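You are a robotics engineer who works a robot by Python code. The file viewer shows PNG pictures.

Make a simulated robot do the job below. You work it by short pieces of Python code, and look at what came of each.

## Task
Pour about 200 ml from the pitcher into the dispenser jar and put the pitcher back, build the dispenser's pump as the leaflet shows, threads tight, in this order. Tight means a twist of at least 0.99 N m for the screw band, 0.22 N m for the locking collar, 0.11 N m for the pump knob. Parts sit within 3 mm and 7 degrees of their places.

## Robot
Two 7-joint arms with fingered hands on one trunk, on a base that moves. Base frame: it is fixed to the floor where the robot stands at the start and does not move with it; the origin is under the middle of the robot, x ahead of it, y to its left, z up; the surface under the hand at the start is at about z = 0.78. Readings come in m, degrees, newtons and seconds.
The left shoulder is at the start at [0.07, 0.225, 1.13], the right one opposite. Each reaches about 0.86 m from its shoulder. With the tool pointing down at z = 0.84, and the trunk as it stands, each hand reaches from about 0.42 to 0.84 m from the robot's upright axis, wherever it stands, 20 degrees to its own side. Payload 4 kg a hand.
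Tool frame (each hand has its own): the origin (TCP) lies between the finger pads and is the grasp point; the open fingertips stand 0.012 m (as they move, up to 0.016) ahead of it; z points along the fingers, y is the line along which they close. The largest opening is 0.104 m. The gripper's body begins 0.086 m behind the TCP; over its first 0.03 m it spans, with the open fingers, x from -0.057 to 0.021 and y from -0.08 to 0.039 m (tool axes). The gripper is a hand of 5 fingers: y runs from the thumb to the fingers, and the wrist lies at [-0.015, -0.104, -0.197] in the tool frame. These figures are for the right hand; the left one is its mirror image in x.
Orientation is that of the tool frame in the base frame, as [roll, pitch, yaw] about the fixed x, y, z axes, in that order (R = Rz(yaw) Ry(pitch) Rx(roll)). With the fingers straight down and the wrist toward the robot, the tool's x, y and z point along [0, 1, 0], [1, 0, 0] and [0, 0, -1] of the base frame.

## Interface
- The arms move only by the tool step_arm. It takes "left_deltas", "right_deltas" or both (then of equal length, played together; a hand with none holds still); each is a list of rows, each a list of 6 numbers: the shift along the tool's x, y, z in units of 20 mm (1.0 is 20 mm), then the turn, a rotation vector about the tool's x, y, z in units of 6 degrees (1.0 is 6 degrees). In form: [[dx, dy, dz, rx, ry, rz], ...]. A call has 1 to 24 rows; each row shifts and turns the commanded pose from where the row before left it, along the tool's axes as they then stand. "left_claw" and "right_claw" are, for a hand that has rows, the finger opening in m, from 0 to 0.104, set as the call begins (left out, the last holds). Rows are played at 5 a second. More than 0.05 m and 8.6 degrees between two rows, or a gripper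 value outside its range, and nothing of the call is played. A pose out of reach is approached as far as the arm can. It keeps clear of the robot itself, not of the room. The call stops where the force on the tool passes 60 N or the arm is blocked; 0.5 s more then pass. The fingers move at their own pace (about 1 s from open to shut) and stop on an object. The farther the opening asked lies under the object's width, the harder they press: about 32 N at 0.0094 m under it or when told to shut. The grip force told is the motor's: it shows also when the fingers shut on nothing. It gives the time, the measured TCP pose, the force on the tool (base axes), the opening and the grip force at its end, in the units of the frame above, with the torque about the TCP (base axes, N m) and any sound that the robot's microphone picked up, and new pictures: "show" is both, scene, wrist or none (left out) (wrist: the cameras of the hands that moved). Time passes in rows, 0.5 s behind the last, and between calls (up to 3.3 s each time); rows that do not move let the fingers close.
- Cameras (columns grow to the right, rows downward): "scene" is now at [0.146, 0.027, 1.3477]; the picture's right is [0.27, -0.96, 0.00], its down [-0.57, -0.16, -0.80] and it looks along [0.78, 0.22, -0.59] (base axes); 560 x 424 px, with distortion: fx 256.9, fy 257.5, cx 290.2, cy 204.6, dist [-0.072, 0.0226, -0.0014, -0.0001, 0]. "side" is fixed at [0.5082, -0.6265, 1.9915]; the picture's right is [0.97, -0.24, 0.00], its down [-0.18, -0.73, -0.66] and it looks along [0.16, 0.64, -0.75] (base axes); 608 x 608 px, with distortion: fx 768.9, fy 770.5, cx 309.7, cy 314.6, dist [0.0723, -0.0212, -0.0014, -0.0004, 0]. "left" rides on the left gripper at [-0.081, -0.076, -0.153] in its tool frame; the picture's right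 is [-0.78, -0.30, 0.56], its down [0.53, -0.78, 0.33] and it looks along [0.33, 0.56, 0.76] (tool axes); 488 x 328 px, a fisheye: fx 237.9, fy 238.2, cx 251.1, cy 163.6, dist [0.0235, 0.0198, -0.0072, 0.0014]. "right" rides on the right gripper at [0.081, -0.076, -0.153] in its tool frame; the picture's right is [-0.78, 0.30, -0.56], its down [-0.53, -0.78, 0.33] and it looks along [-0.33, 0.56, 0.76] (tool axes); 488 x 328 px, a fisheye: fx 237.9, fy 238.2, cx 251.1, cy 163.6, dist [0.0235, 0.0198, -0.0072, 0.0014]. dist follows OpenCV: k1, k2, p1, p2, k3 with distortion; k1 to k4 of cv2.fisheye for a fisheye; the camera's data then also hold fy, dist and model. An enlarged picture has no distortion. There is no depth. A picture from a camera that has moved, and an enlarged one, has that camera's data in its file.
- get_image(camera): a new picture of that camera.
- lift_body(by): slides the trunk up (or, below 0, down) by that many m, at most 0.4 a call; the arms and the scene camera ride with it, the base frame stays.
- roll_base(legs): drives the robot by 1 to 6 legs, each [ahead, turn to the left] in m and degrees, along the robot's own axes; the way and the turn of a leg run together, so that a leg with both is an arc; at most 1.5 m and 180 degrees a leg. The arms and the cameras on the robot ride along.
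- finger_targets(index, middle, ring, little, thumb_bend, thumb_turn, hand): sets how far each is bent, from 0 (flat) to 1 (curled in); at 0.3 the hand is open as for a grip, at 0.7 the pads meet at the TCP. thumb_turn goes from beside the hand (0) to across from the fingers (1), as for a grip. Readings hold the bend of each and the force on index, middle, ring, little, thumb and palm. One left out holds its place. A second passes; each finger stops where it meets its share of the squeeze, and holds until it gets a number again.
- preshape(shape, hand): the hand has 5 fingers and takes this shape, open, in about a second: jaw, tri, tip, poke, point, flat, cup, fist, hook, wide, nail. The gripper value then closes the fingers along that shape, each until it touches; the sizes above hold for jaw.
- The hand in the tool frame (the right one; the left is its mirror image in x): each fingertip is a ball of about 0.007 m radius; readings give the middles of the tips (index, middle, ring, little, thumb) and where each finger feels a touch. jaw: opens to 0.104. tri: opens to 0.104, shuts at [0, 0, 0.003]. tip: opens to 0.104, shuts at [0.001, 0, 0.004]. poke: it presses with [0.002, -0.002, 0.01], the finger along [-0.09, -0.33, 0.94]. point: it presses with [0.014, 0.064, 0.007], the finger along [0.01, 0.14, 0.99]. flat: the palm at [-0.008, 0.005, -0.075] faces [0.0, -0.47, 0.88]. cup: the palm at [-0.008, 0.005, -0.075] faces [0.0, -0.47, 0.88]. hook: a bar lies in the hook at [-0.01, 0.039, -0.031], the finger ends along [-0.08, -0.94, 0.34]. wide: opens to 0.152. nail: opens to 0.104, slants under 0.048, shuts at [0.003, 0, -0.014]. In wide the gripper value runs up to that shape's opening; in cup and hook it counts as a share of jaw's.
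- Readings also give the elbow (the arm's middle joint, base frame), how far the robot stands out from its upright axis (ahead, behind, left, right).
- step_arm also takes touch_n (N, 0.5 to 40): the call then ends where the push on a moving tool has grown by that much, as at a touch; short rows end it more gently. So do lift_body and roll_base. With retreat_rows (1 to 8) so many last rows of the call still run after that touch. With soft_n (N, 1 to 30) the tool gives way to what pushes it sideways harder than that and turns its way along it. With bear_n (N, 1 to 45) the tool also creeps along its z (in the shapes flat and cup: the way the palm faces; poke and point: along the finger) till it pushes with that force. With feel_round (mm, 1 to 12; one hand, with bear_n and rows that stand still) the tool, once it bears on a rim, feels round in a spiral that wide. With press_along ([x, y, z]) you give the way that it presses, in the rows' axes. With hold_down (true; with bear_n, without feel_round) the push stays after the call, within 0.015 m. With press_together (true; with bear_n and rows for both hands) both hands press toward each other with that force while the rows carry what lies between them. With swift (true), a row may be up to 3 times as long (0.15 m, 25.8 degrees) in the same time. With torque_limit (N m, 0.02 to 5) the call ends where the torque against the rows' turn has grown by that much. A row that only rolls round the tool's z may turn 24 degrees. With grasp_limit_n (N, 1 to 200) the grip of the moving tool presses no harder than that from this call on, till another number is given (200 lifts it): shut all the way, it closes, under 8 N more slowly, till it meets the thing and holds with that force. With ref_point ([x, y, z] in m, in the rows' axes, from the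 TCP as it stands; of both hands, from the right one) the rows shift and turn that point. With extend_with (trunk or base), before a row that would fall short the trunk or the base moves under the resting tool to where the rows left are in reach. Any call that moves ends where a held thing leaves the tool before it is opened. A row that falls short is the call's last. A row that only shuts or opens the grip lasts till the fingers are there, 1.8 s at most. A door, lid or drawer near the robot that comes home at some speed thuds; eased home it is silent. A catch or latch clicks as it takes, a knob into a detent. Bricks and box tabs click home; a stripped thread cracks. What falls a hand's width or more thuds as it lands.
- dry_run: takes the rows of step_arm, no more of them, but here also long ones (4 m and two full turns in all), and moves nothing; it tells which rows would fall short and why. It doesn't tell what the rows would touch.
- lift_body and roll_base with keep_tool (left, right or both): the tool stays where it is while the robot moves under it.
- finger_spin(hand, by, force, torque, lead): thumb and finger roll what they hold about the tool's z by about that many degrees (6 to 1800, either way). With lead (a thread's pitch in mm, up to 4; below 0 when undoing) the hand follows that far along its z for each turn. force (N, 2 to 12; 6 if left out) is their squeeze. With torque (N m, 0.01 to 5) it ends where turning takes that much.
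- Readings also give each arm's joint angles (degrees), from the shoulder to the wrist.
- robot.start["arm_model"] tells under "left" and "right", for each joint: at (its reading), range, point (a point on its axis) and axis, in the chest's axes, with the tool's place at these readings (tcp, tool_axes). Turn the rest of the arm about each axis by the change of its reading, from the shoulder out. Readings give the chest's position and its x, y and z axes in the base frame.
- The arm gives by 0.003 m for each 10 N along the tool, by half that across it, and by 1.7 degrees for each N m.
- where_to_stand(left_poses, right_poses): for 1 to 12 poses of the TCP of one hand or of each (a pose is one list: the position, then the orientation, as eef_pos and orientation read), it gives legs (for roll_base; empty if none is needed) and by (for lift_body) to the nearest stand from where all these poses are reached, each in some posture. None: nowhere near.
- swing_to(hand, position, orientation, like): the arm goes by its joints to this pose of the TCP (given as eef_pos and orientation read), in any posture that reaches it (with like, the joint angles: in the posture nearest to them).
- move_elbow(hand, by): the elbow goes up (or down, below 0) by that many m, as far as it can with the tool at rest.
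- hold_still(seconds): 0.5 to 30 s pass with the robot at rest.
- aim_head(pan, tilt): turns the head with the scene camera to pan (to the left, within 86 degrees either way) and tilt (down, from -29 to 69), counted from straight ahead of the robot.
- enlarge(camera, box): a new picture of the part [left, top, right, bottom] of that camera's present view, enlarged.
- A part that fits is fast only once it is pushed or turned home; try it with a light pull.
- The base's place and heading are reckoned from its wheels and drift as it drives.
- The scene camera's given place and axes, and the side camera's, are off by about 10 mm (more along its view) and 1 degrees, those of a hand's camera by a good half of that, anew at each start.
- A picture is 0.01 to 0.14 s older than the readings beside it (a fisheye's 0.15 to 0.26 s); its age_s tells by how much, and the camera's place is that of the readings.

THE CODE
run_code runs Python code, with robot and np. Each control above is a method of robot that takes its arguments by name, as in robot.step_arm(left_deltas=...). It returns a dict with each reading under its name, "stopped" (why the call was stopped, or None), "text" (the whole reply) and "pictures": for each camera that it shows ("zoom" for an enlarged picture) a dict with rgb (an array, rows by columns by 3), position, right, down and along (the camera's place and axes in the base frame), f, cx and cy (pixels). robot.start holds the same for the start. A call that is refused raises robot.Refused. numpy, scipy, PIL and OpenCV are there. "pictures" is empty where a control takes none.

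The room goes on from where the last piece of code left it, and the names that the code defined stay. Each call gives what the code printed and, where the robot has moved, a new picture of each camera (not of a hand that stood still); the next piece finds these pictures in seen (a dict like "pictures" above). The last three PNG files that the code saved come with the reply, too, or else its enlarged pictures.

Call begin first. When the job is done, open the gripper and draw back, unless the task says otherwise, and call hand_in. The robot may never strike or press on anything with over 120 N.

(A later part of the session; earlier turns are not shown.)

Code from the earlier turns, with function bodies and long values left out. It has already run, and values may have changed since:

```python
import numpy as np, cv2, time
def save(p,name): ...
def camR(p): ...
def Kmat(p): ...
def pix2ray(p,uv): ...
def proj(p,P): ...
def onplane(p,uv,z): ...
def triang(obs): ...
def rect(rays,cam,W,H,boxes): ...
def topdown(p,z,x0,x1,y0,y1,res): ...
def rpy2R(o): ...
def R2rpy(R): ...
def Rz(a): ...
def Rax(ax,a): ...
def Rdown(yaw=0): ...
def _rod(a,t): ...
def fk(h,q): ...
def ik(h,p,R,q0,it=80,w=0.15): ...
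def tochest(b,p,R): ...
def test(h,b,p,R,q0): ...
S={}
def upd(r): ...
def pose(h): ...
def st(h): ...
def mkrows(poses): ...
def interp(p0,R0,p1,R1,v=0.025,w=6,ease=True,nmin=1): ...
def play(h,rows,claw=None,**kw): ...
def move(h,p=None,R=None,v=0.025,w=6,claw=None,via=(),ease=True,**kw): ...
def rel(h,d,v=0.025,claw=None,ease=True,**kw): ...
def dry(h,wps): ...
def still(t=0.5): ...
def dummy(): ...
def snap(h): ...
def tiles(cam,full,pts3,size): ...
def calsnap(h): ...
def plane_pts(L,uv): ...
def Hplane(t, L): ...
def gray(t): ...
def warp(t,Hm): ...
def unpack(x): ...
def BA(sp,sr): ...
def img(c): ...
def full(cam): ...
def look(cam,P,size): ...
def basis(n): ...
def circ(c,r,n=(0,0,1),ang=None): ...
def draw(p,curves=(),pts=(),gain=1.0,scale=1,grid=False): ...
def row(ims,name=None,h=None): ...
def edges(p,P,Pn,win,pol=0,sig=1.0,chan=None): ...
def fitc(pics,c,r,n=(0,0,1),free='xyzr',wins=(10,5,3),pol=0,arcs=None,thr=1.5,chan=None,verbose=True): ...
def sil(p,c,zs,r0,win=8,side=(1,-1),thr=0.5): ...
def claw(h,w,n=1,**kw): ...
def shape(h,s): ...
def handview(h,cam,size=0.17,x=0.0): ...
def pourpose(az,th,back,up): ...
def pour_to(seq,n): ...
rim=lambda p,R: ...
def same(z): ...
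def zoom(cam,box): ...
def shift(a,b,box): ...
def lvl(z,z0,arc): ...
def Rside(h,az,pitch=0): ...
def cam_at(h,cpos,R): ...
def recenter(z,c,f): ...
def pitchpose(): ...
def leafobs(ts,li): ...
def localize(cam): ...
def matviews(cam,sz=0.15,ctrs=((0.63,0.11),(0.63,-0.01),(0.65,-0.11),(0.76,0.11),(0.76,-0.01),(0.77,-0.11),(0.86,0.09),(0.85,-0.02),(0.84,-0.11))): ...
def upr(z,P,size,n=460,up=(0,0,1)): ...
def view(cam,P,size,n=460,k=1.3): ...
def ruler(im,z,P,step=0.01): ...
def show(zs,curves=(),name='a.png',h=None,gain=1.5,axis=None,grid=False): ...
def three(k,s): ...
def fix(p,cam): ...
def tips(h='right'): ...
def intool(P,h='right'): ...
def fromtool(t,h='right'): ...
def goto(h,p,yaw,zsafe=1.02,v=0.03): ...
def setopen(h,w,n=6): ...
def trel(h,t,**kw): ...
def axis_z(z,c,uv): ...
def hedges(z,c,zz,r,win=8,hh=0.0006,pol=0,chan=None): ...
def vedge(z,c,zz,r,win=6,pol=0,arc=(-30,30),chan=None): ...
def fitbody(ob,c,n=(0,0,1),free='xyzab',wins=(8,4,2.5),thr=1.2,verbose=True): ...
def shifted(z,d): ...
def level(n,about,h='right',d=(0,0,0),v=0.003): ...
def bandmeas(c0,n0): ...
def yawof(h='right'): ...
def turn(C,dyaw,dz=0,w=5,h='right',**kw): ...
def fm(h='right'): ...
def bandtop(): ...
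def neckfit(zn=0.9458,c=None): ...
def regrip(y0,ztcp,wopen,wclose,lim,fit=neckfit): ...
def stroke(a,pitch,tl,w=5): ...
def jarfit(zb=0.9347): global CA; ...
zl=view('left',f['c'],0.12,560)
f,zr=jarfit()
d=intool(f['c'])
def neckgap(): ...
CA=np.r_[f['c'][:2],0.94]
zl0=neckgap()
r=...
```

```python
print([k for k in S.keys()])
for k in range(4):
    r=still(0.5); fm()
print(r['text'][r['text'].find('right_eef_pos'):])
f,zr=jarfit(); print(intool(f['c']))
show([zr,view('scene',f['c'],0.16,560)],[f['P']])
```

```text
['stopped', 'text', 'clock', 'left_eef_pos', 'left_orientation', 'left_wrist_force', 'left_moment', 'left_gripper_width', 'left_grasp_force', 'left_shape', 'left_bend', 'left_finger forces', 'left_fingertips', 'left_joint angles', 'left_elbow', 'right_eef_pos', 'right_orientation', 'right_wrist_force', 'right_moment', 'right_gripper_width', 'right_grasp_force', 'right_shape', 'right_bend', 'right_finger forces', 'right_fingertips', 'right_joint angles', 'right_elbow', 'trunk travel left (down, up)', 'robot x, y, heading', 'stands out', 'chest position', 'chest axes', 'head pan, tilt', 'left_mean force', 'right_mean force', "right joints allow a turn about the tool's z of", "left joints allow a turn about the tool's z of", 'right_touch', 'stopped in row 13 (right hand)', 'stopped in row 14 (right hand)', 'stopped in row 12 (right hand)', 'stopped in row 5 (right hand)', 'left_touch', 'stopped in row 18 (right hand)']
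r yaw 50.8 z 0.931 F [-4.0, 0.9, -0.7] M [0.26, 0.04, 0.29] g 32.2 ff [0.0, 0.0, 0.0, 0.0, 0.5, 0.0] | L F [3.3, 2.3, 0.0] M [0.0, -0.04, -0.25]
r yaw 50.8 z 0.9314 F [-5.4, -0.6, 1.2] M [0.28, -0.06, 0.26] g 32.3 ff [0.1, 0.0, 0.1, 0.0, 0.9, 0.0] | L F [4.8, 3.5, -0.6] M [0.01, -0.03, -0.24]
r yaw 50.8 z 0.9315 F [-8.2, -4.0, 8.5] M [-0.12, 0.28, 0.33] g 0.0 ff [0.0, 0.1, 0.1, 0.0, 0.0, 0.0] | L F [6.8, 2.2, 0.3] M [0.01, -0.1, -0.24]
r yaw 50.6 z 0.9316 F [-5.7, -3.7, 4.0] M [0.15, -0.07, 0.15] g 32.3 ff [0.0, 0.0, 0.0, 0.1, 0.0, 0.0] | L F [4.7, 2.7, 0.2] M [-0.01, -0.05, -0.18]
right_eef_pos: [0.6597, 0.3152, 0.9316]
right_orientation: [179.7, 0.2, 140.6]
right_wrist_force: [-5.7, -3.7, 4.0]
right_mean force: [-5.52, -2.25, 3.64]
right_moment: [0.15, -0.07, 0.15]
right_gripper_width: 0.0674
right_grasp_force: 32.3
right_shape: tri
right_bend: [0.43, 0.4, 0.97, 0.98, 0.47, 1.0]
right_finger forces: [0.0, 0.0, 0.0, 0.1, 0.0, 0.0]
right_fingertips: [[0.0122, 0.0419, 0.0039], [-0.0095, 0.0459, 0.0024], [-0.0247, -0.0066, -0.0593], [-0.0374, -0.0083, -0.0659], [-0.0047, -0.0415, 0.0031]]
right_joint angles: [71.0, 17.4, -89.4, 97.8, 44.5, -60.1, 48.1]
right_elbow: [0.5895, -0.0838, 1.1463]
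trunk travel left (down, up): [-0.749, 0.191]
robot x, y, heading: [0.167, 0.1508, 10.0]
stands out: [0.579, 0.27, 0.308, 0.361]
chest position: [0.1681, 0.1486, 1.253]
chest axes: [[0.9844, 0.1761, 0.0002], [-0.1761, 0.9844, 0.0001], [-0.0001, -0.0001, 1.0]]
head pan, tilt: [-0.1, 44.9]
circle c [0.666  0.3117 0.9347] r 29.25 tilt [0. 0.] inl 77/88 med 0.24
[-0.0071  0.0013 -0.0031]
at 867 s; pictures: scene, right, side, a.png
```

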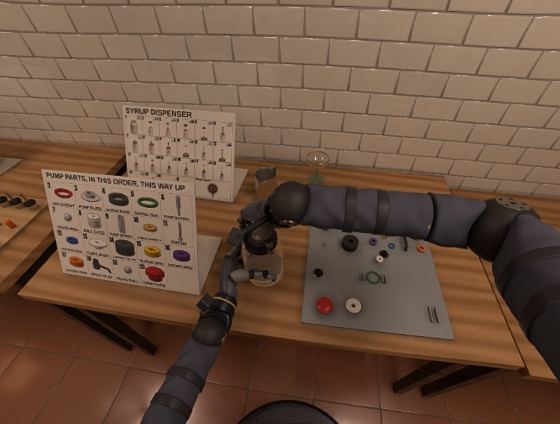

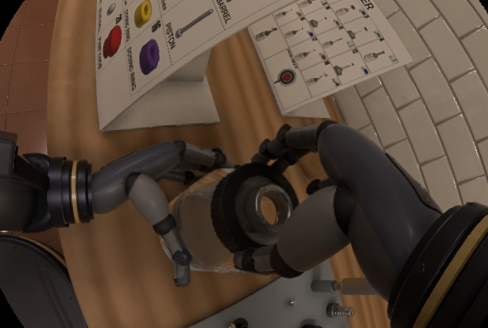

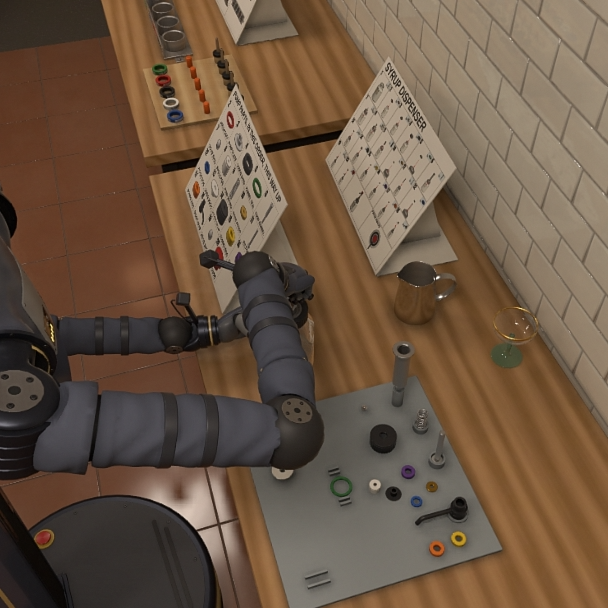

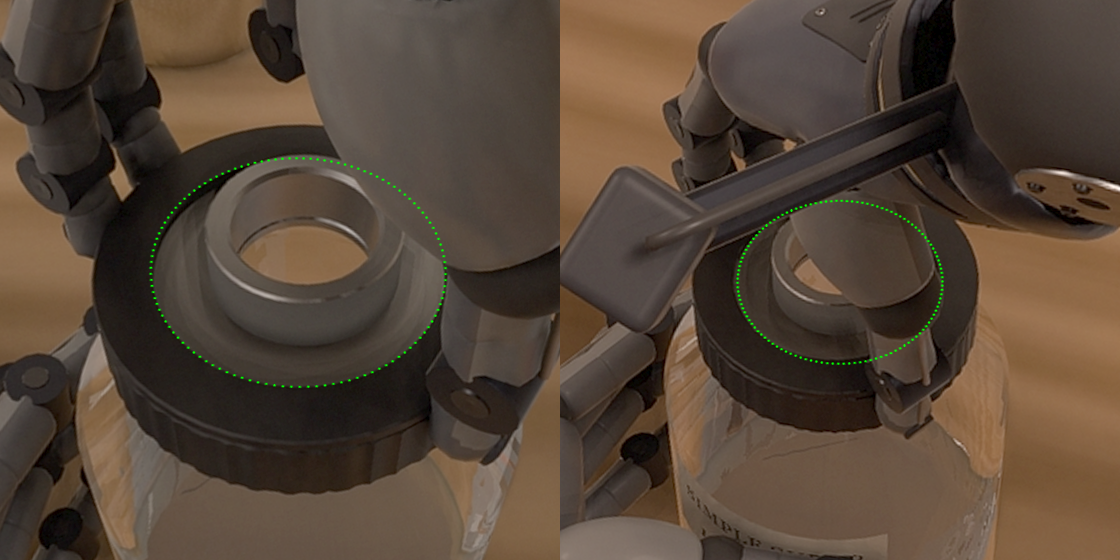

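```python
claw('right',0.1,6); still(1); st('left')
def recentre(yaw,ztcp,off=(0,0)):
    global CA
    if pose('right')[0][2]<0.95: rel('right',[0,0,0.03],v=0.008)
    move('right',np.r_[CA[:2],0.96],Rdown(yaw),w=8); still(); f,zr=jarfit(); CA=np.r_[f['c'][:2],0.94]; d=intool(f['c'])
    trel('right',[d[0]-off[0],d[1]-off[1],0]); rel('right',[0,0,ztcp-pose('right')[0][2]],v=0.005,touch_n=3)
    print('jar in left',intool(np.r_[CA[:2],0.862],'left'))
CA=np.array([0.665,0.312,0.94]); recentre(70,0.932)
claw('right',0.06,8,grasp_limit_n=8); fm()
for k in range(7):
    rel('right',[0,0,-0.001]); r=still(1); print(r['right_mean force'],S['right_finger forces'],S['right_moment'],S['right_eef_pos'][2],tips()[[0,1,4],2])
dummy()
```

```text
left pos [0.6656, 0.3192, 0.8617] rpy [71.6, 89.3, 29.6] F [-1.0, 0.1, -1.7] M [0.14, -0.31, -0.05] w 0.1166 g 31.8 ff [14.0, 6.1, 2.9, 0.0, 24.3, 0.0] q [-11.3, 3.5, -13.0, 90.3, -7.7, 12.3, 97.8] t 870.5
circle c [0.6633 0.3097 0.9347] r 29.25 tilt [0. 0.] inl 79/88 med 0.25
jar in left [-0.0003 -0.0087  0.0047]
r yaw 69.6 z 0.9326 F [-1.5, -1.4, -0.6] M [0.03, -0.01, -0.03] g 8.4 ff [3.5, 2.7, 0.0, 0.0, 7.8, 0.0] | L F [0.8, 1.4, -1.0] M [0.19, -0.29, 0.04]
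[-1.05, -1.24, 0.08] [3.6, 2.5, 0.0, 0.0, 7.9, 0.0] [0.03, -0.01, -0.03] 0.9325 [0.0045 0.0042 0.003 ]
[-1.16, -1.83, 1.76] [3.5, 2.4, 0.0, 0.0, 7.8, 0.0] [0.09, -0.01, -0.02] 0.9325 [0.0041 0.0042 0.003 ]
[-1.94, -2.92, 4.3] [3.0, 2.1, 0.0, 0.0, 8.6, 0.1] [0.06, 0.0, -0.04] 0.9322 [0.0041 0.0042 0.003 ]
[-2.21, -2.37, 3.79] [3.3, 2.7, 0.0, 0.1, 8.7, 0.0] [0.05, -0.02, -0.04] 0.9321 [0.0041 0.0034 0.003 ]
[-1.78, -3.22, 5.84] [3.0, 2.6, 0.0, 0.0, 8.8, 0.0] [0.03, 0.02, -0.08] 0.9317 [0.0041 0.0034 0.0035]
[-2.64, -2.9, 7.17] [2.9, 2.4, 0.0, 0.0, 8.9, 0.0] [0.03, -0.01, -0.05] 0.9305 [0.0041 0.0034 0.0035]
[-1.93, -3.58, 7.54] [2.8, 2.5, 0.0, 0.0, 8.9, 0.0] [-0.01, -0.01, -0.07] 0.9303 [0.0036 0.0034 0.0035]
at 889 s; pictures: scene, right, side, z.png
```

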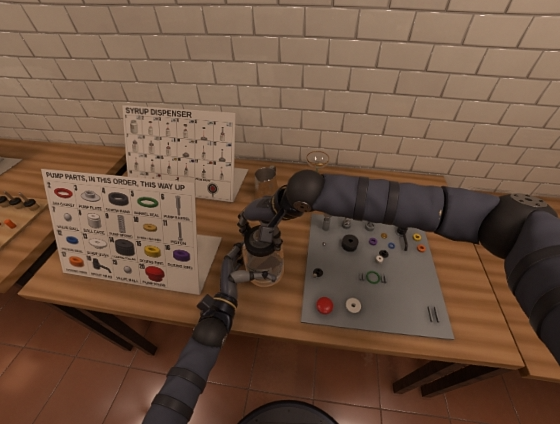

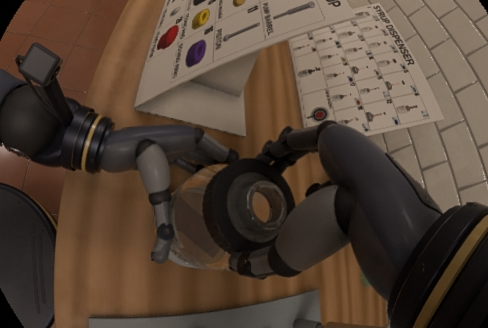

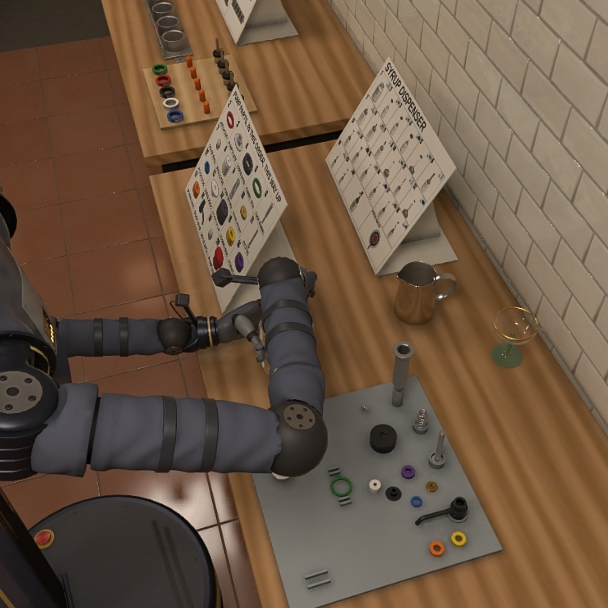

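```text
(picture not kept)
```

```python
for k in range(5):
    rel('right',[0,0,-0.001]); r=still(1); print(r['right_mean force'],S['right_finger forces'],S['right_moment'],S['right_eef_pos'][2],tips()[[0,1,4],2])
claw('right',0.1,6); recentre(80,0.929)
claw('right',0.06,8,grasp_limit_n=8); fm()
for k in range(8):
    p,R=pose('right'); r=turn(p,-2,w=1); print(round(yawof(),1),S['right_moment'],S['right_wrist_force'],S['right_finger forces'],tips()[[0,1,4],0],S['left_moment'][2])
    if max(S['right_finger forces'])<1: break
claw('right',0.1,6); dummy()
```

```text
[-1.44, -4.19, 9.06] [2.4, 2.1, 0.1, 0.1, 8.7, 0.0] [-0.14, 0.06, -0.06] 0.9295 [0.0037 0.0044 0.0035]
[-1.81, -4.08, 9.14] [2.5, 2.3, 0.1, 0.0, 9.2, 0.0] [-0.08, 0.06, -0.1] 0.9291 [0.0037 0.0043 0.0035]
[-1.45, -4.18, 9.25] [2.4, 2.4, 0.0, 0.0, 9.2, 0.1] [-0.13, 0.05, -0.08] 0.9282 [0.0037 0.0034 0.0027]
[-1.24, -4.3, 9.85] [2.4, 2.1, 0.0, 0.0, 8.8, 0.0] [-0.14, 0.05, -0.06] 0.9269 [0.0037 0.0034 0.0027]
[-1.13, -3.52, 10.37] [2.8, 2.5, 0.1, 0.0, 8.7, 0.0] [-0.11, 0.04, -0.02] 0.9268 [0.0037 0.0032 0.0027]
circle c [0.6621 0.3096 0.9347] r 29.25 tilt [0. 0.] inl 65/82 med 0.40
jar in left [-0.0008 -0.0096  0.0042]
r yaw 80.1 z 0.9281 F [-0.2, -1.1, -0.3] M [-0.01, -0.02, -0.02] g 7.6 ff [4.0, 2.9, 0.0, 0.0, 7.9, 0.1] | L F [-1.1, 0.6, -1.0] M [0.07, -0.15, 0.03]
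78.5 [-0.03, -0.02, 0.14] [-1.2, -1.4, -0.3] [4.0, 3.1, 0.0, 0.1, 7.8, 0.1] [ 0.0084 -0.009  -0.001 ] -0.08
76.8 [-0.02, -0.04, 0.29] [0.7, -0.6, 0.3] [4.3, 3.2, 0.0, 0.0, 7.1, 0.0] [ 0.0084 -0.0081 -0.001 ] -0.15
75.0 [-0.04, 0.0, 0.45] [-0.7, -1.6, 1.3] [4.4, 2.8, 0.1, 0.0, 7.4, 0.0] [ 0.0084 -0.0081 -0.0016] -0.26
73.3 [0.01, -0.02, 0.47] [-2.2, -0.9, 0.4] [4.9, 3.2, 0.0, 0.0, 8.3, 0.0] [ 0.0101 -0.008  -0.0005] -0.35
71.3 [-0.05, 0.04, 0.56] [-2.5, 0.7, 0.3] [5.6, 3.3, 0.0, 0.0, 7.6, 0.0] [ 0.0091 -0.009  -0.0005] -0.43
68.8 [0.0, -0.02, 0.35] [0.5, -1.2, 0.1] [4.2, 2.1, 0.1, 0.0, 7.9, 0.0] [ 0.0067 -0.0107  0.0003] -0.45
67.2 [0.07, 0.01, 0.4] [1.3, -0.4, -0.4] [4.6, 2.8, 0.1, 0.0, 7.9, 0.0] [ 0.0067 -0.0107 -0.0007] -0.4
65.0 [0.03, 0.0, 0.42] [1.6, -2.3, 0.7] [4.4, 2.0, 0.0, 0.0, 8.1, 0.0] [ 0.0085 -0.0107 -0.0007] -0.4
at 924 s; pictures: scene, right, left, side, z.png
```

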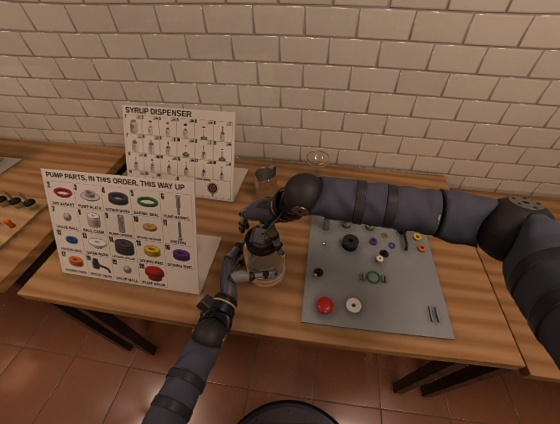

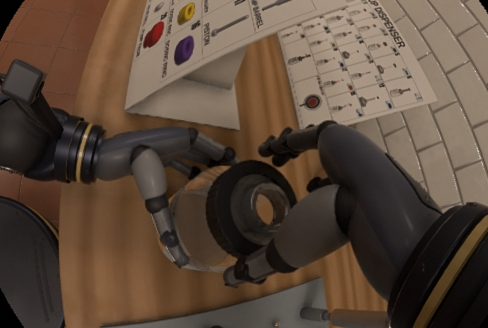

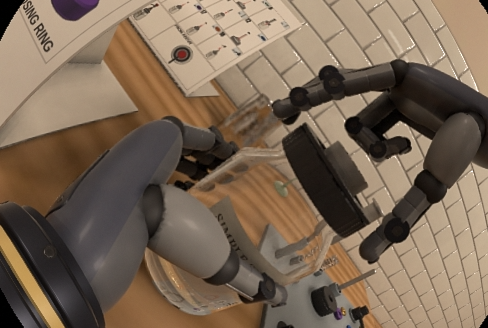

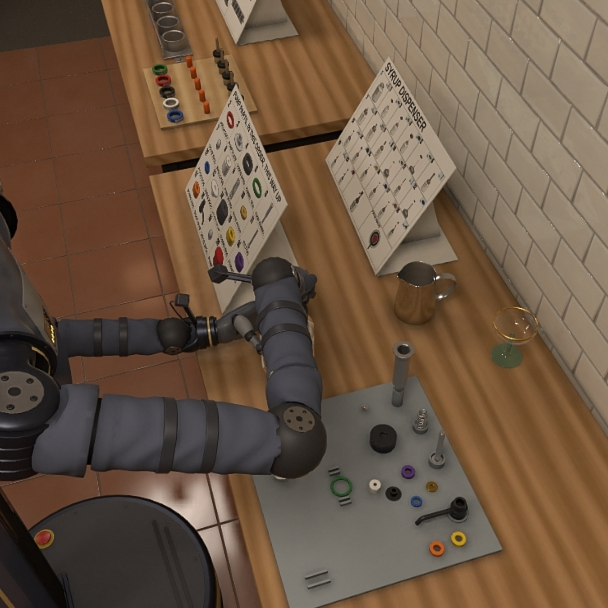

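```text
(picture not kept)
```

```python
rel('right',[0,0,0.035],v=0.008)
rel('left',[-0.009,0.013,0],v=0.0015); still(1); st('left')
claw('left',0.152,8)
CA=np.array([0.6535,0.322,0.94]); recentre(85,0.929)
claw('right',0.06,6,grasp_limit_n=6); claw('right',0.055,4,grasp_limit_n=22); fm()
d=intool(np.r_[CA[:2],0.862],'left'); trel('left',[0,d[1]+0.007,d[2]+0.005],v=0.003,touch_n=2.5)
claw('left',0.07,14,grasp_limit_n=4); claw('left',0.06,6,grasp_limit_n=200); st('left'); print(S['left_touch']); fm()
show([view('right',CA-[0,0,0.05],0.22,460),view('left',CA,0.12,460)],axis=CA)
```

```text
left pos [0.6579, 0.3317, 0.8612] rpy [104.4, 89.3, 62.5] F [1.8, -3.0, 0.1] M [0.14, -0.1, -0.01] w 0.0913 g 32.5 ff [21.9, 13.9, 3.8, 3.0, 43.4, 0.1] q [-12.6, 5.7, -12.8, 92.3, -6.7, 11.7, 98.7] t 929.7
circle c [0.655  0.3178 0.9347] r 29.25 tilt [0. 0.] inl 74/85 med 0.32
jar in left [-0.0001 -0.012   0.0084]
r yaw 84.8 z 0.9281 F [-0.5, -1.2, 0.4] M [-0.03, 0.03, 0.02] g 21.8 ff [10.9, 9.0, 0.0, 0.0, 21.6, 0.0] | L F [-0.7, -0.1, 0.2] M [0.01, 0.0, 0.01]
STOPPED: stopped in row 7 (left hand): the force on the tool changed by as much as was asked; the commanded pose now lies on the row's line, as far along as the tool got
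left pos [0.6632, 0.3211, 0.8622] rpy [84.5, 89.7, 42.6] F [-3.0, 1.5, -0.3] M [0.04, 0.0, -0.05] w 0.1197 g 5.1 ff [2.0, 0.1, 0.7, 0.0, 4.3, 0.0] q [-12.0, 4.0, -13.1, 91.3, -7.0, 11.6, 97.8] t 948.2
[[-0.0058, 0.0447, 0.0028], None, [0.0262, 0.0427, 0.001], None, [0.0013, -0.0534, -0.0289]]
r yaw 84.9 z 0.9282 F [0.5, -0.5, 1.0] M [-0.03, 0.02, 0.1] g 21.6 ff [11.1, 9.1, 0.0, 0.0, 20.6, 0.0] | L F [-3.0, 1.5, -0.3] M [0.04, 0.0, -0.05]
at 948 s; pictures: scene, right, left, side, a.png
```

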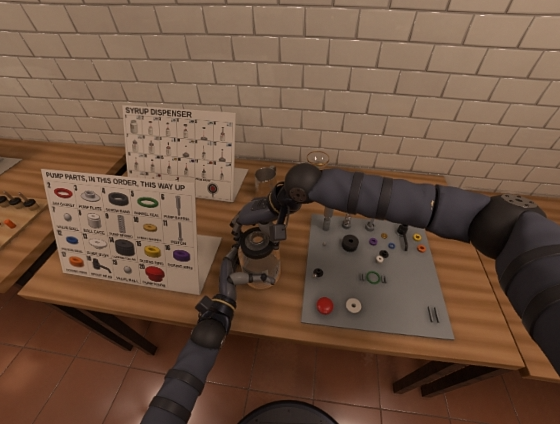

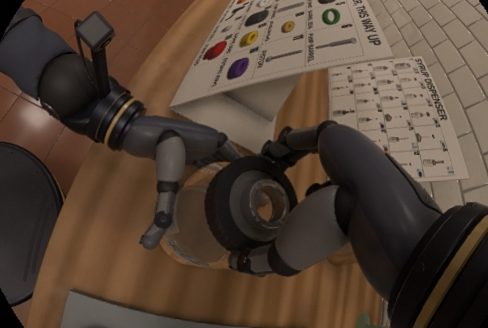

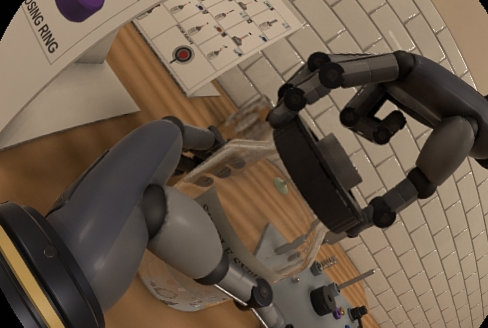

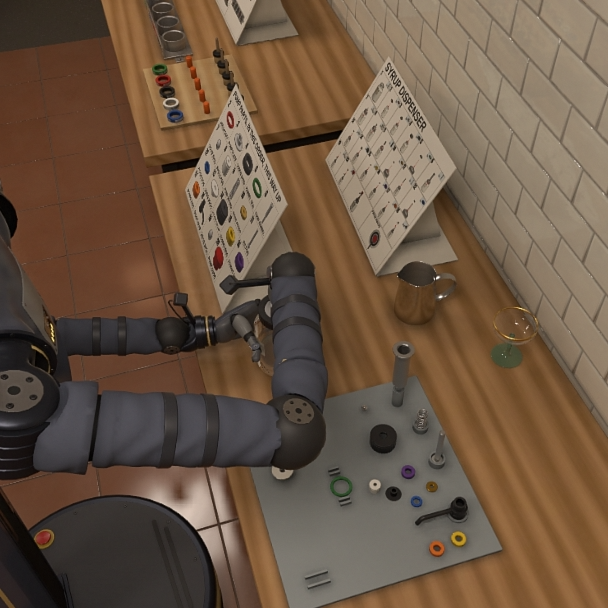

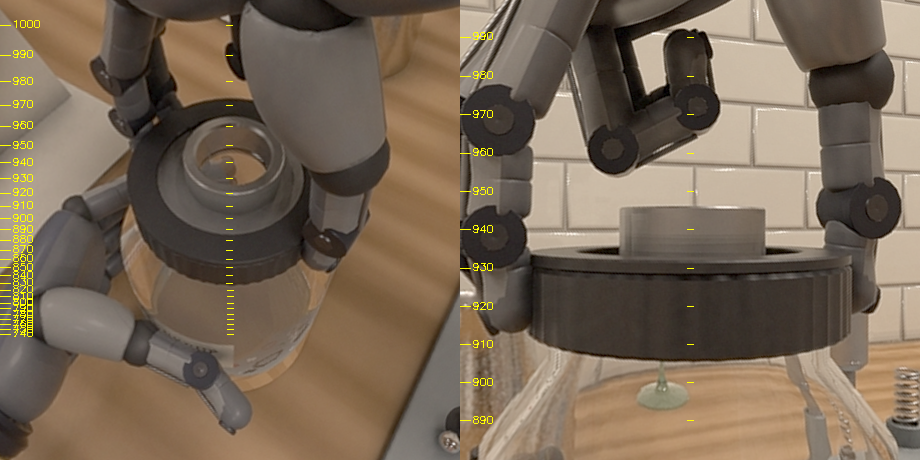

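```python
trel('left',[0,-0.001,-0.0025])
claw('left',0.05,6,grasp_limit_n=200); st('left')
if S['left_grasp_force']<28: claw('left',0.04,6,grasp_limit_n=200); st('left')
print(S['left_touch']); r=still(2); print(r['left_mean force'],r['right_mean force']); fm()
if S['left_grasp_force']>28:
    for k in range(12):
        p,R=pose('right'); r=turn(p,-2,w=1); print(round(yawof(),1),S['right_moment'],S['right_wrist_force'],S['right_finger forces'],tips()[[0,1,4],0],S['left_moment'][2],S['left_finger forces'])
        if max(S['right_finger forces'])<1 or S['right_moment'][2]>1.15 or r['stopped']: break
show([view('right',CA-[0,0,0.05],0.22,460),view('left',CA,0.12,460)],axis=CA)
```

```text
left pos [0.6611, 0.3233, 0.8614] rpy [98.9, 89.5, 57.1] F [0.1, 0.3, -0.7] M [0.08, -0.23, -0.08] w 0.1188 g 23.0 ff [10.7, 4.0, 2.2, 0.0, 16.3, 0.1] q [-12.2, 4.2, -13.1, 91.4, -6.9, 11.9, 97.7] t 950.7
left pos [0.6601, 0.3241, 0.8615] rpy [69.8, 89.2, 27.7] F [-0.4, 2.5, 0.7] M [0.19, -0.35, -0.04] w 0.1188 g 32.2 ff [17.4, 7.0, 3.3, 0.0, 26.3, 0.0] q [-12.1, 4.2, -13.0, 91.0, -7.0, 12.6, 97.6] t 952.3
[[-0.0063, 0.0441, 0.004], [0.0113, 0.0431, 0.0039], [0.0268, 0.0431, 0.0022], None, [-0.001, -0.053, -0.026]]
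[0.01, 2.88, 0.01] [-0.1, -1.38, 0.38]
r yaw 84.9 z 0.9281 F [1.2, -2.0, 0.6] M [-0.03, 0.02, 0.07] g 21.5 ff [10.8, 8.8, 0.1, 0.1, 20.8, 0.0] | L F [0.9, 2.9, -0.3] M [0.27, -0.38, -0.07]
83.4 [0.0, 0.01, 0.2] [-0.3, -1.6, 1.4] [10.8, 9.2, 0.1, 0.0, 21.4, 0.0] [ 0.0084 -0.0085 -0.0017] -0.11 [17.4, 6.6, 3.1, 2.6, 27.0, 0.0]
81.7 [0.06, 0.04, 0.43] [-1.1, -1.9, 0.5] [11.7, 8.8, 0.0, 0.0, 22.5, 0.0] [ 0.0084 -0.0085 -0.0021] -0.27 [17.4, 6.6, 3.4, 2.5, 28.6, 0.0]
80.1 [0.04, 0.03, 0.65] [-1.9, -2.1, -0.4] [11.9, 9.0, 0.0, 0.0, 23.1, 0.0] [ 0.0104 -0.0085 -0.0021] -0.44 [16.7, 6.5, 3.3, 2.4, 28.7, 0.1]
78.1 [0.0, 0.05, 0.75] [-2.1, -1.4, 1.0] [11.6, 8.3, 0.0, 0.1, 19.5, 0.0] [ 0.0086 -0.0085 -0.0018] -0.6 [15.8, 5.9, 2.9, 1.6, 27.3, 0.0]
76.5 [0.04, -0.01, 0.83] [-1.5, -0.7, 0.8] [12.0, 8.6, 0.0, 0.0, 19.3, 0.0] [ 0.0086 -0.0081 -0.0018] -0.72 [15.6, 5.6, 2.9, 1.1, 27.2, 0.1]
74.8 [0.08, 0.0, 0.85] [-0.8, -1.6, 1.1] [11.6, 8.5, 0.0, 0.1, 19.5, 0.1] [ 0.0086 -0.0081 -0.0018] -0.71 [15.2, 5.7, 2.9, 0.9, 26.6, 0.0]
72.7 [0.02, 0.03, 0.97] [-0.8, -3.9, 0.5] [11.6, 8.7, 0.0, 0.0, 20.9, 0.1] [ 0.0086 -0.0089 -0.0001] -0.86 [15.7, 5.3, 2.4, 2.4, 26.0, 0.1]
70.8 [0.1, 0.08, 1.03] [-1.7, -2.7, 1.5] [11.5, 8.8, 0.0, 0.0, 21.1, 0.1] [ 0.0096 -0.0089 -0.0005] -0.89 [15.8, 5.1, 2.5, 1.4, 25.2, 0.0]
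68.8 [0.07, 0.03, 1.14] [-2.1, -3.2, 1.5] [11.4, 8.8, 0.2, 0.0, 21.2, 0.1] [ 0.0096 -0.0089 -0.0005] -0.97 [15.7, 5.1, 2.3, 1.1, 25.0, 0.1]
66.9 [0.03, 0.04, 1.08] [-1.8, -4.6, 0.1] [10.9, 7.9, 0.0, 0.0, 20.9, 0.0] [ 0.0096 -0.0089 -0.0012] -1.0 [15.9, 5.2, 2.3, 0.1, 24.3, 0.0]
65.1 [0.05, 0.02, 1.24] [-2.5, -3.4, 0.2] [12.7, 8.1, 0.0, 0.1, 21.3, 0.0] [ 0.008  -0.0089 -0.0012] -1.04 [15.8, 4.9, 2.2, 0.0, 24.0, 0.1]
at 963 s; pictures: scene, right, left, side, a.png
```

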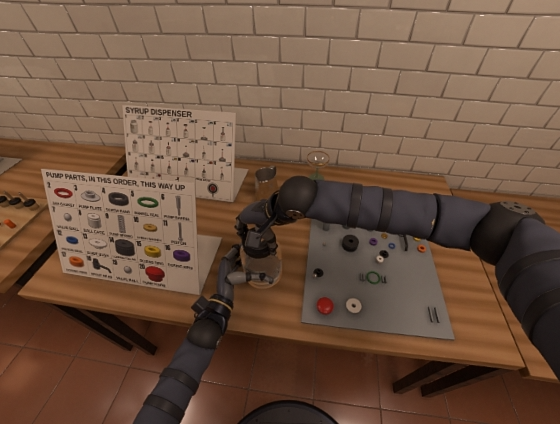

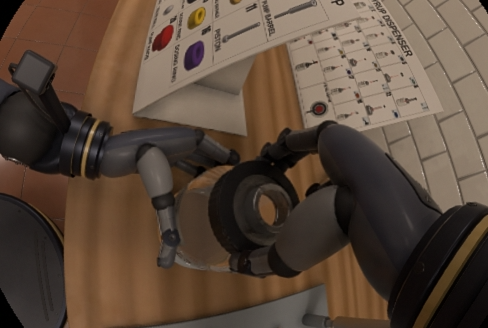

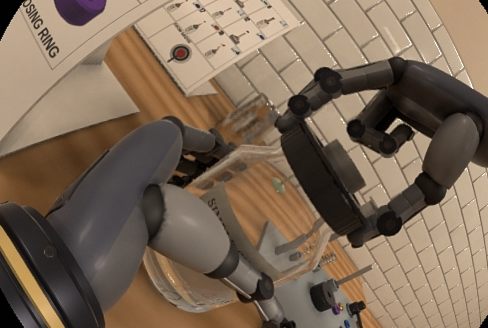

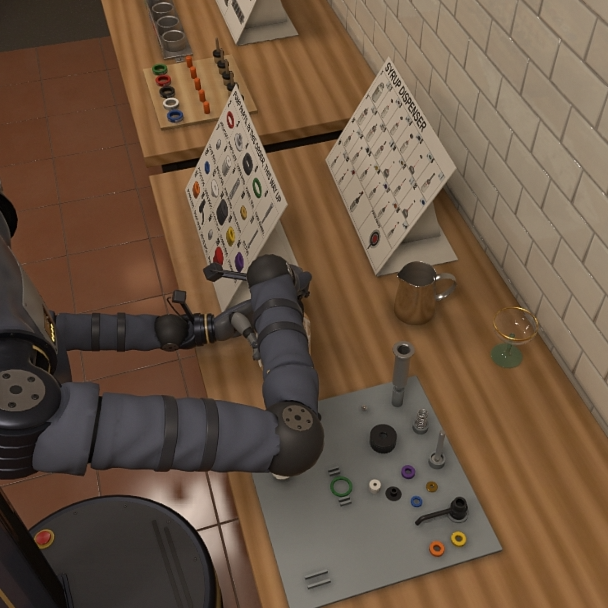

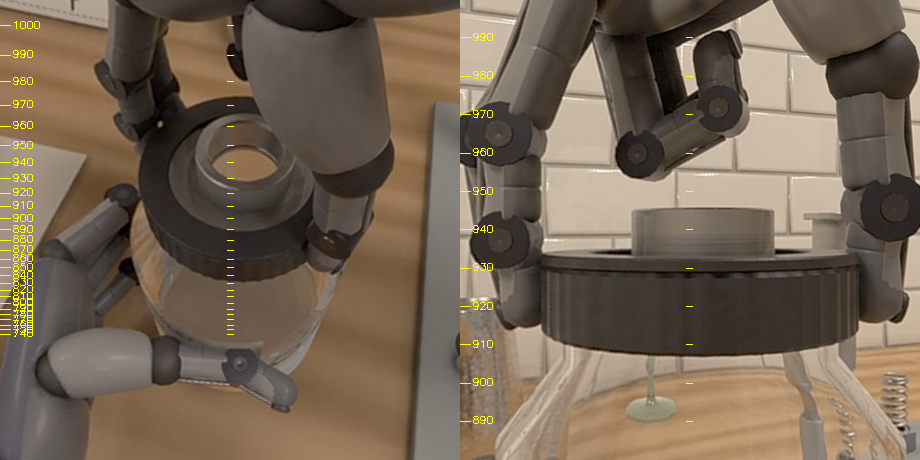

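```python
p,R=pose('right'); turn(p,6,w=1); fm()
claw('right',0.1,6); rel('right',[0,0,0.035],v=0.008); claw('left',0.152,8); trel('left',[0,0,-0.012],v=0.003)
move('right',np.r_[CA[:2],0.965],Rdown(55),w=8); still(); CA=np.array([0.658,0.316,0.94]); f,zr=jarfit(); CA=np.r_[f['c'][:2],0.94]
nk=fitc(zr,np.r_[CA[:2],0.9462],0.0141,free='xy',arcs=[(-80,80)],wins=(10,4,3))
zl=view('left',f['c'],0.11,560); zs_=view('scene',np.r_[CA[:2],0.85],0.16,560); st('left')
show([zr,zl,zs_],[f['P'],nk['P']],axis=f['c'],h=500)
```

```text
r yaw 70.1 z 0.9274 F [-0.1, -4.3, 0.6] M [0.06, -0.02, 0.69] g 21.6 ff [10.6, 7.9, 0.1, 0.0, 20.7, 0.1] | L F [0.4, 6.3, 0.2] M [0.07, -0.19, -0.68]
circle c [0.6568 0.3105 0.9347] r 29.25 tilt [0. 0.] inl 72/86 med 0.41
circle c [0.6561 0.3093 0.9462] r 14.10 tilt [0. 0.] inl 74/77 med 0.04
left pos [0.6515, 0.33, 0.8626] rpy [91.2, 89.8, 49.2] F [0.2, 0.9, 1.1] M [-0.01, -0.02, -0.02] w 0.1512 g 0.0 ff [0.0, 0.0, 0.0, 0.1, 0.1, 0.0] q [-13.6, 5.6, -12.8, 92.9, -6.3, 11.9, 98.3] t 975.5
at 975 s; pictures: scene, right, left, side, a.png
```

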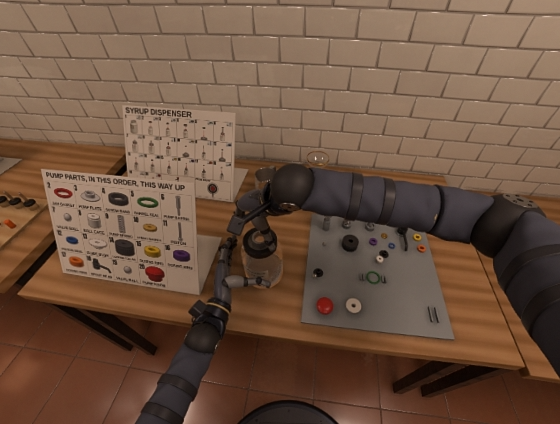

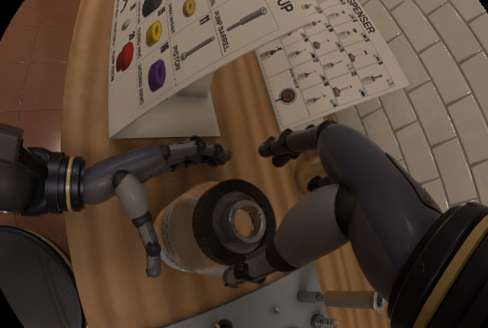

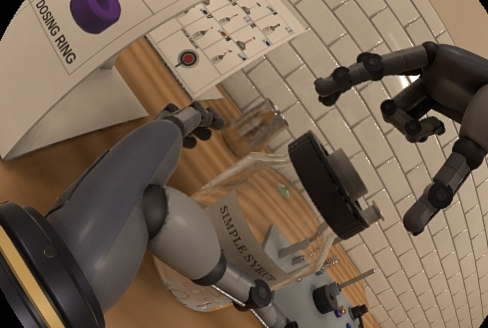

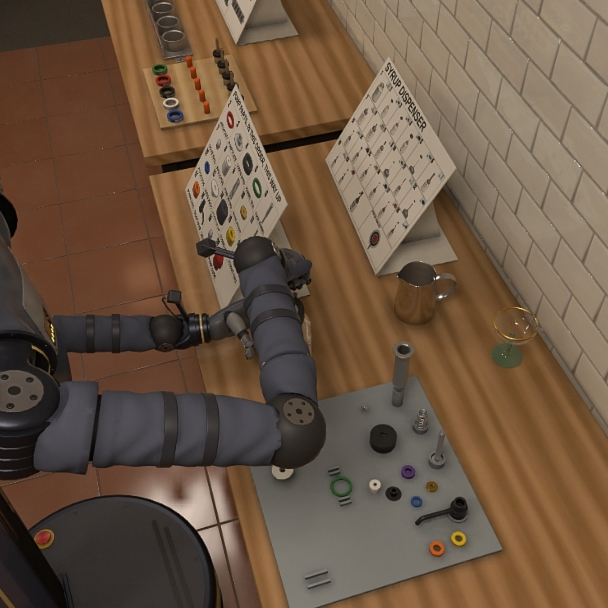

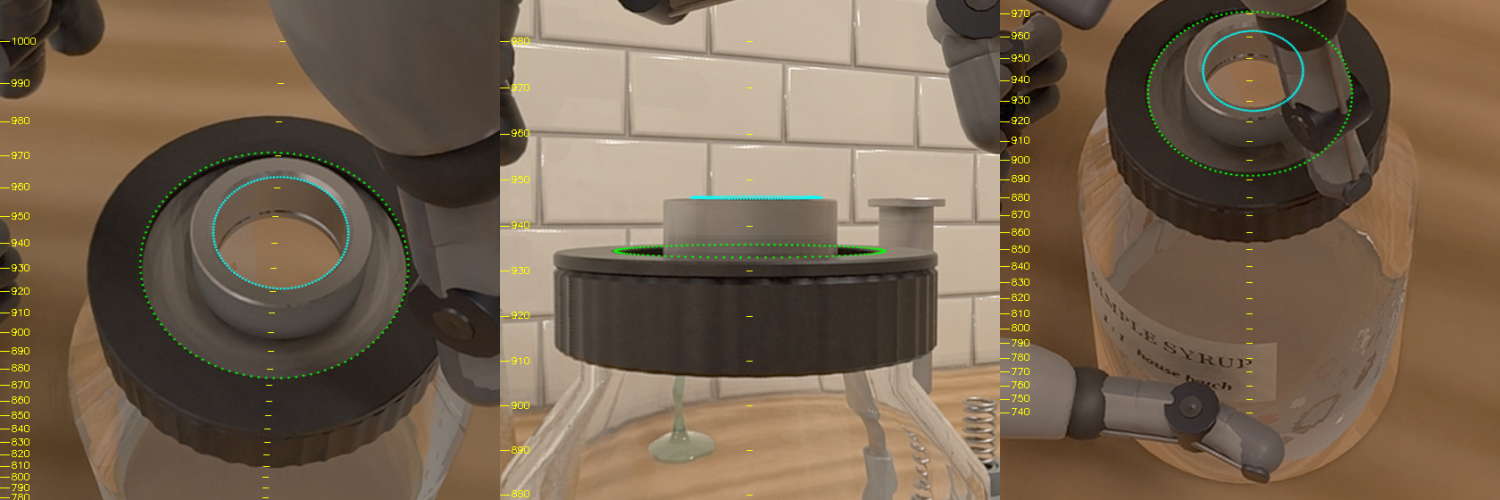

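```python
NK=np.r_[nk['c'][:2],0.9462]
move('right',np.r_[NK[:2],0.975],Rdown(72)); 
def fingerpic(size=0.07,n=350):
    p,R=pose('right'); z=view('left',p+R@[0,0,-0.008],size,n)
    return draw(z,[p+np.outer(np.linspace(-0.03,0.03,13),R[:,1]),p+np.outer(np.linspace(-0.03,0.02,11),R[:,2])],gain=1.8)
ims=[]
for sh,ws in (('nail',(0.046,0.036,0.018,0.008)),('tip',(0.036,0.018,0.01))):
    shape('right',sh)
    for w in ws:
        claw('right',w,7); print(sh,w,S['right_gripper_width'],tips()[[0,4,1]].tolist()); ims.append(fingerpic())
save(np.vstack([row(ims[:4]),row(ims[4:]+[ims[0]*0])]),'a.png')
```

```text
nail 0.046 0.0445 [[0.0005, 0.0298, -0.0141], [0.0011, -0.0296, -0.0141], [-0.0088, -0.0043, -0.0471]]
nail 0.036 0.0354 [[0.0023, 0.0257, -0.0133], [0.0011, -0.0254, -0.0148], [-0.0088, -0.0043, -0.0471]]
nail 0.018 0.0183 [[0.0033, 0.0155, -0.0142], [0.0018, -0.0164, -0.0154], [-0.0088, -0.0043, -0.0471]]
nail 0.008 0.0081 [[0.0032, 0.0116, -0.0141], [0.0031, -0.0123, -0.0146], [-0.0088, -0.0043, -0.0471]]
tip 0.036 0.0342 [[0.0002, 0.0256, 0.004], [0.0008, -0.026, 0.0029], [-0.0088, -0.0043, -0.0471]]
tip 0.018 0.0152 [[0.0014, 0.0165, 0.0043], [0.0002, -0.0169, 0.0031], [-0.0088, -0.0043, -0.0471]]
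tip 0.01 0.009 [[0.0013, 0.0117, 0.0038], [-0.0004, -0.0122, 0.0025], [-0.0088, -0.0043, -0.0471]]
at 995 s; pictures: scene, right, side, a.png
```

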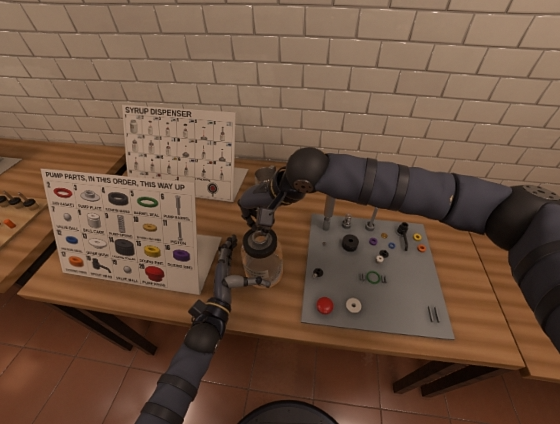

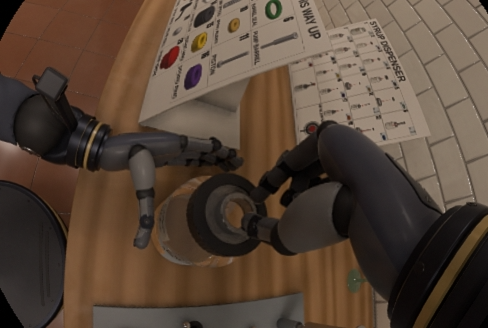

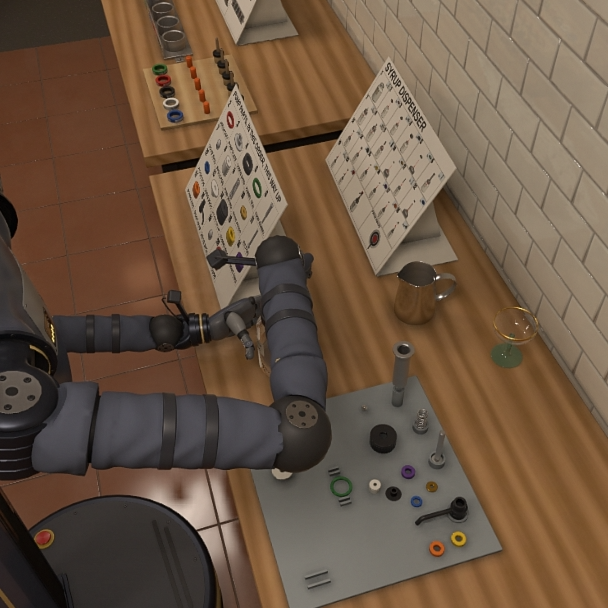

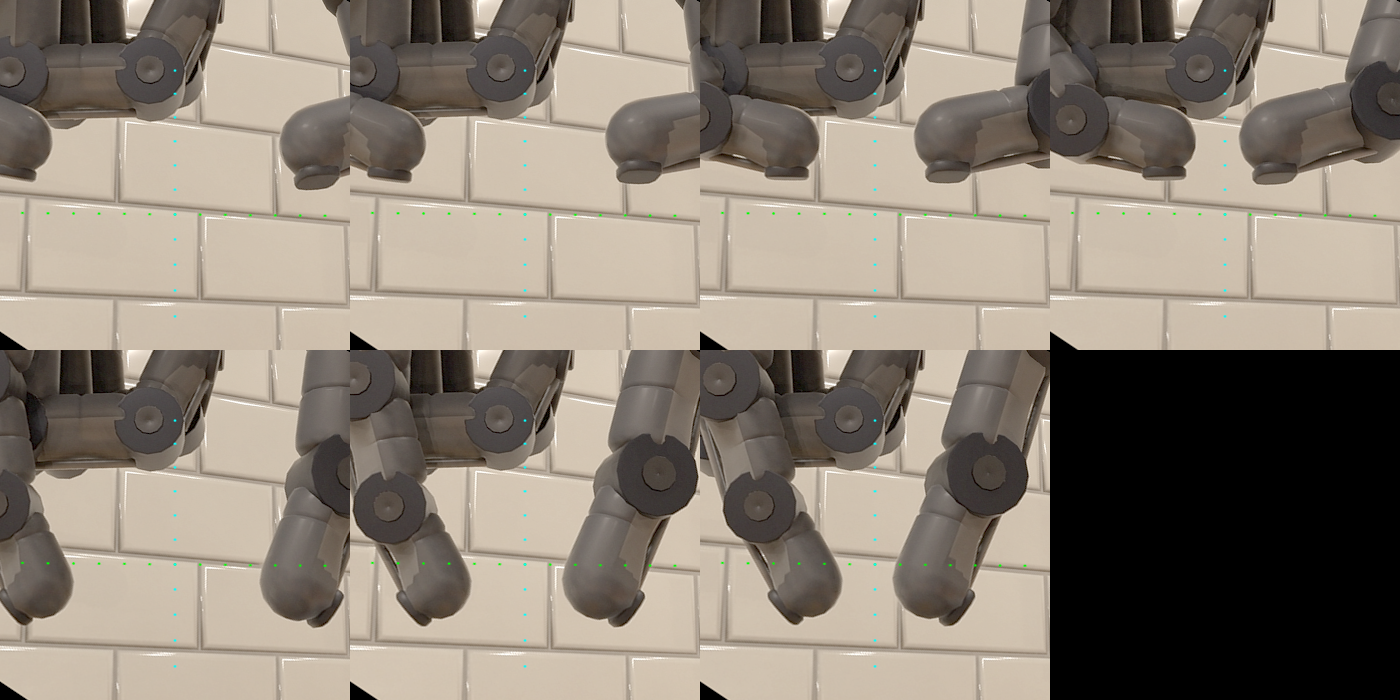

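```python
shape('right','nail'); claw('right',0.046,6)
GR=np.array([0.695,0.0115,0.791])
goto('right',GR+[0,0,0.015],15,zsafe=0.99); still(); st('right'); print(tips()[[0,4]])
zr=view('right',GR,0.06,560); zs_=view('side',GR,0.12,400); zc=view('scene',GR,0.12,400)
ch=(-1,1,0)
f=fitc(zr,GR,0.018,free='xyr',chan=ch,pol=-1,arcs=[(85,275)],wins=(30,12,5,3)); f1=fitc(zr,f['c'],0.014,free='xyr',chan=ch,pol=1,arcs=[(-85,85)],wins=(14,5,3))
fb=fitc(zr,f['c']-[0,0,0.0025],f['r'],free='z',chan=ch,pol=-1,arcs=[(-50,50)],wins=(10,4)); print(intool(f['c']))
show([zr,zs_,zc],[f['P'],f1['P'],fb['P']])
```

```text
right pos [0.6966, 0.0113, 0.8064] rpy [179.8, -0.1, 105.3] F [0.1, 0.2, -0.4] M [0.0, -0.01, 0.02] w 0.0443 g 0.2 ff [0.1, 0.0, 0.1, 0.1, 0.0, 0.2] q [49.8, 55.4, -86.9, 107.9, 19.9, -51.4, 72.4] t 1004.0
[[ 0.0011  0.0294 -0.0138]
 [ 0.001  -0.0308 -0.0143]]
circle c [0.6933 0.0099 0.791 ] r 19.18 tilt [0. 0.] inl 73/79 med 0.21
circle c [0.6933 0.0099 0.791 ] r 14.20 tilt [0. 0.] inl 85/86 med 0.25
circle c [0.6933 0.0099 0.7891] r 19.18 tilt [0. 0.] inl 46/51 med 0.27
[-0.0005 -0.0036  0.0154]
at 1004 s; pictures: scene, right, side, a.png
```

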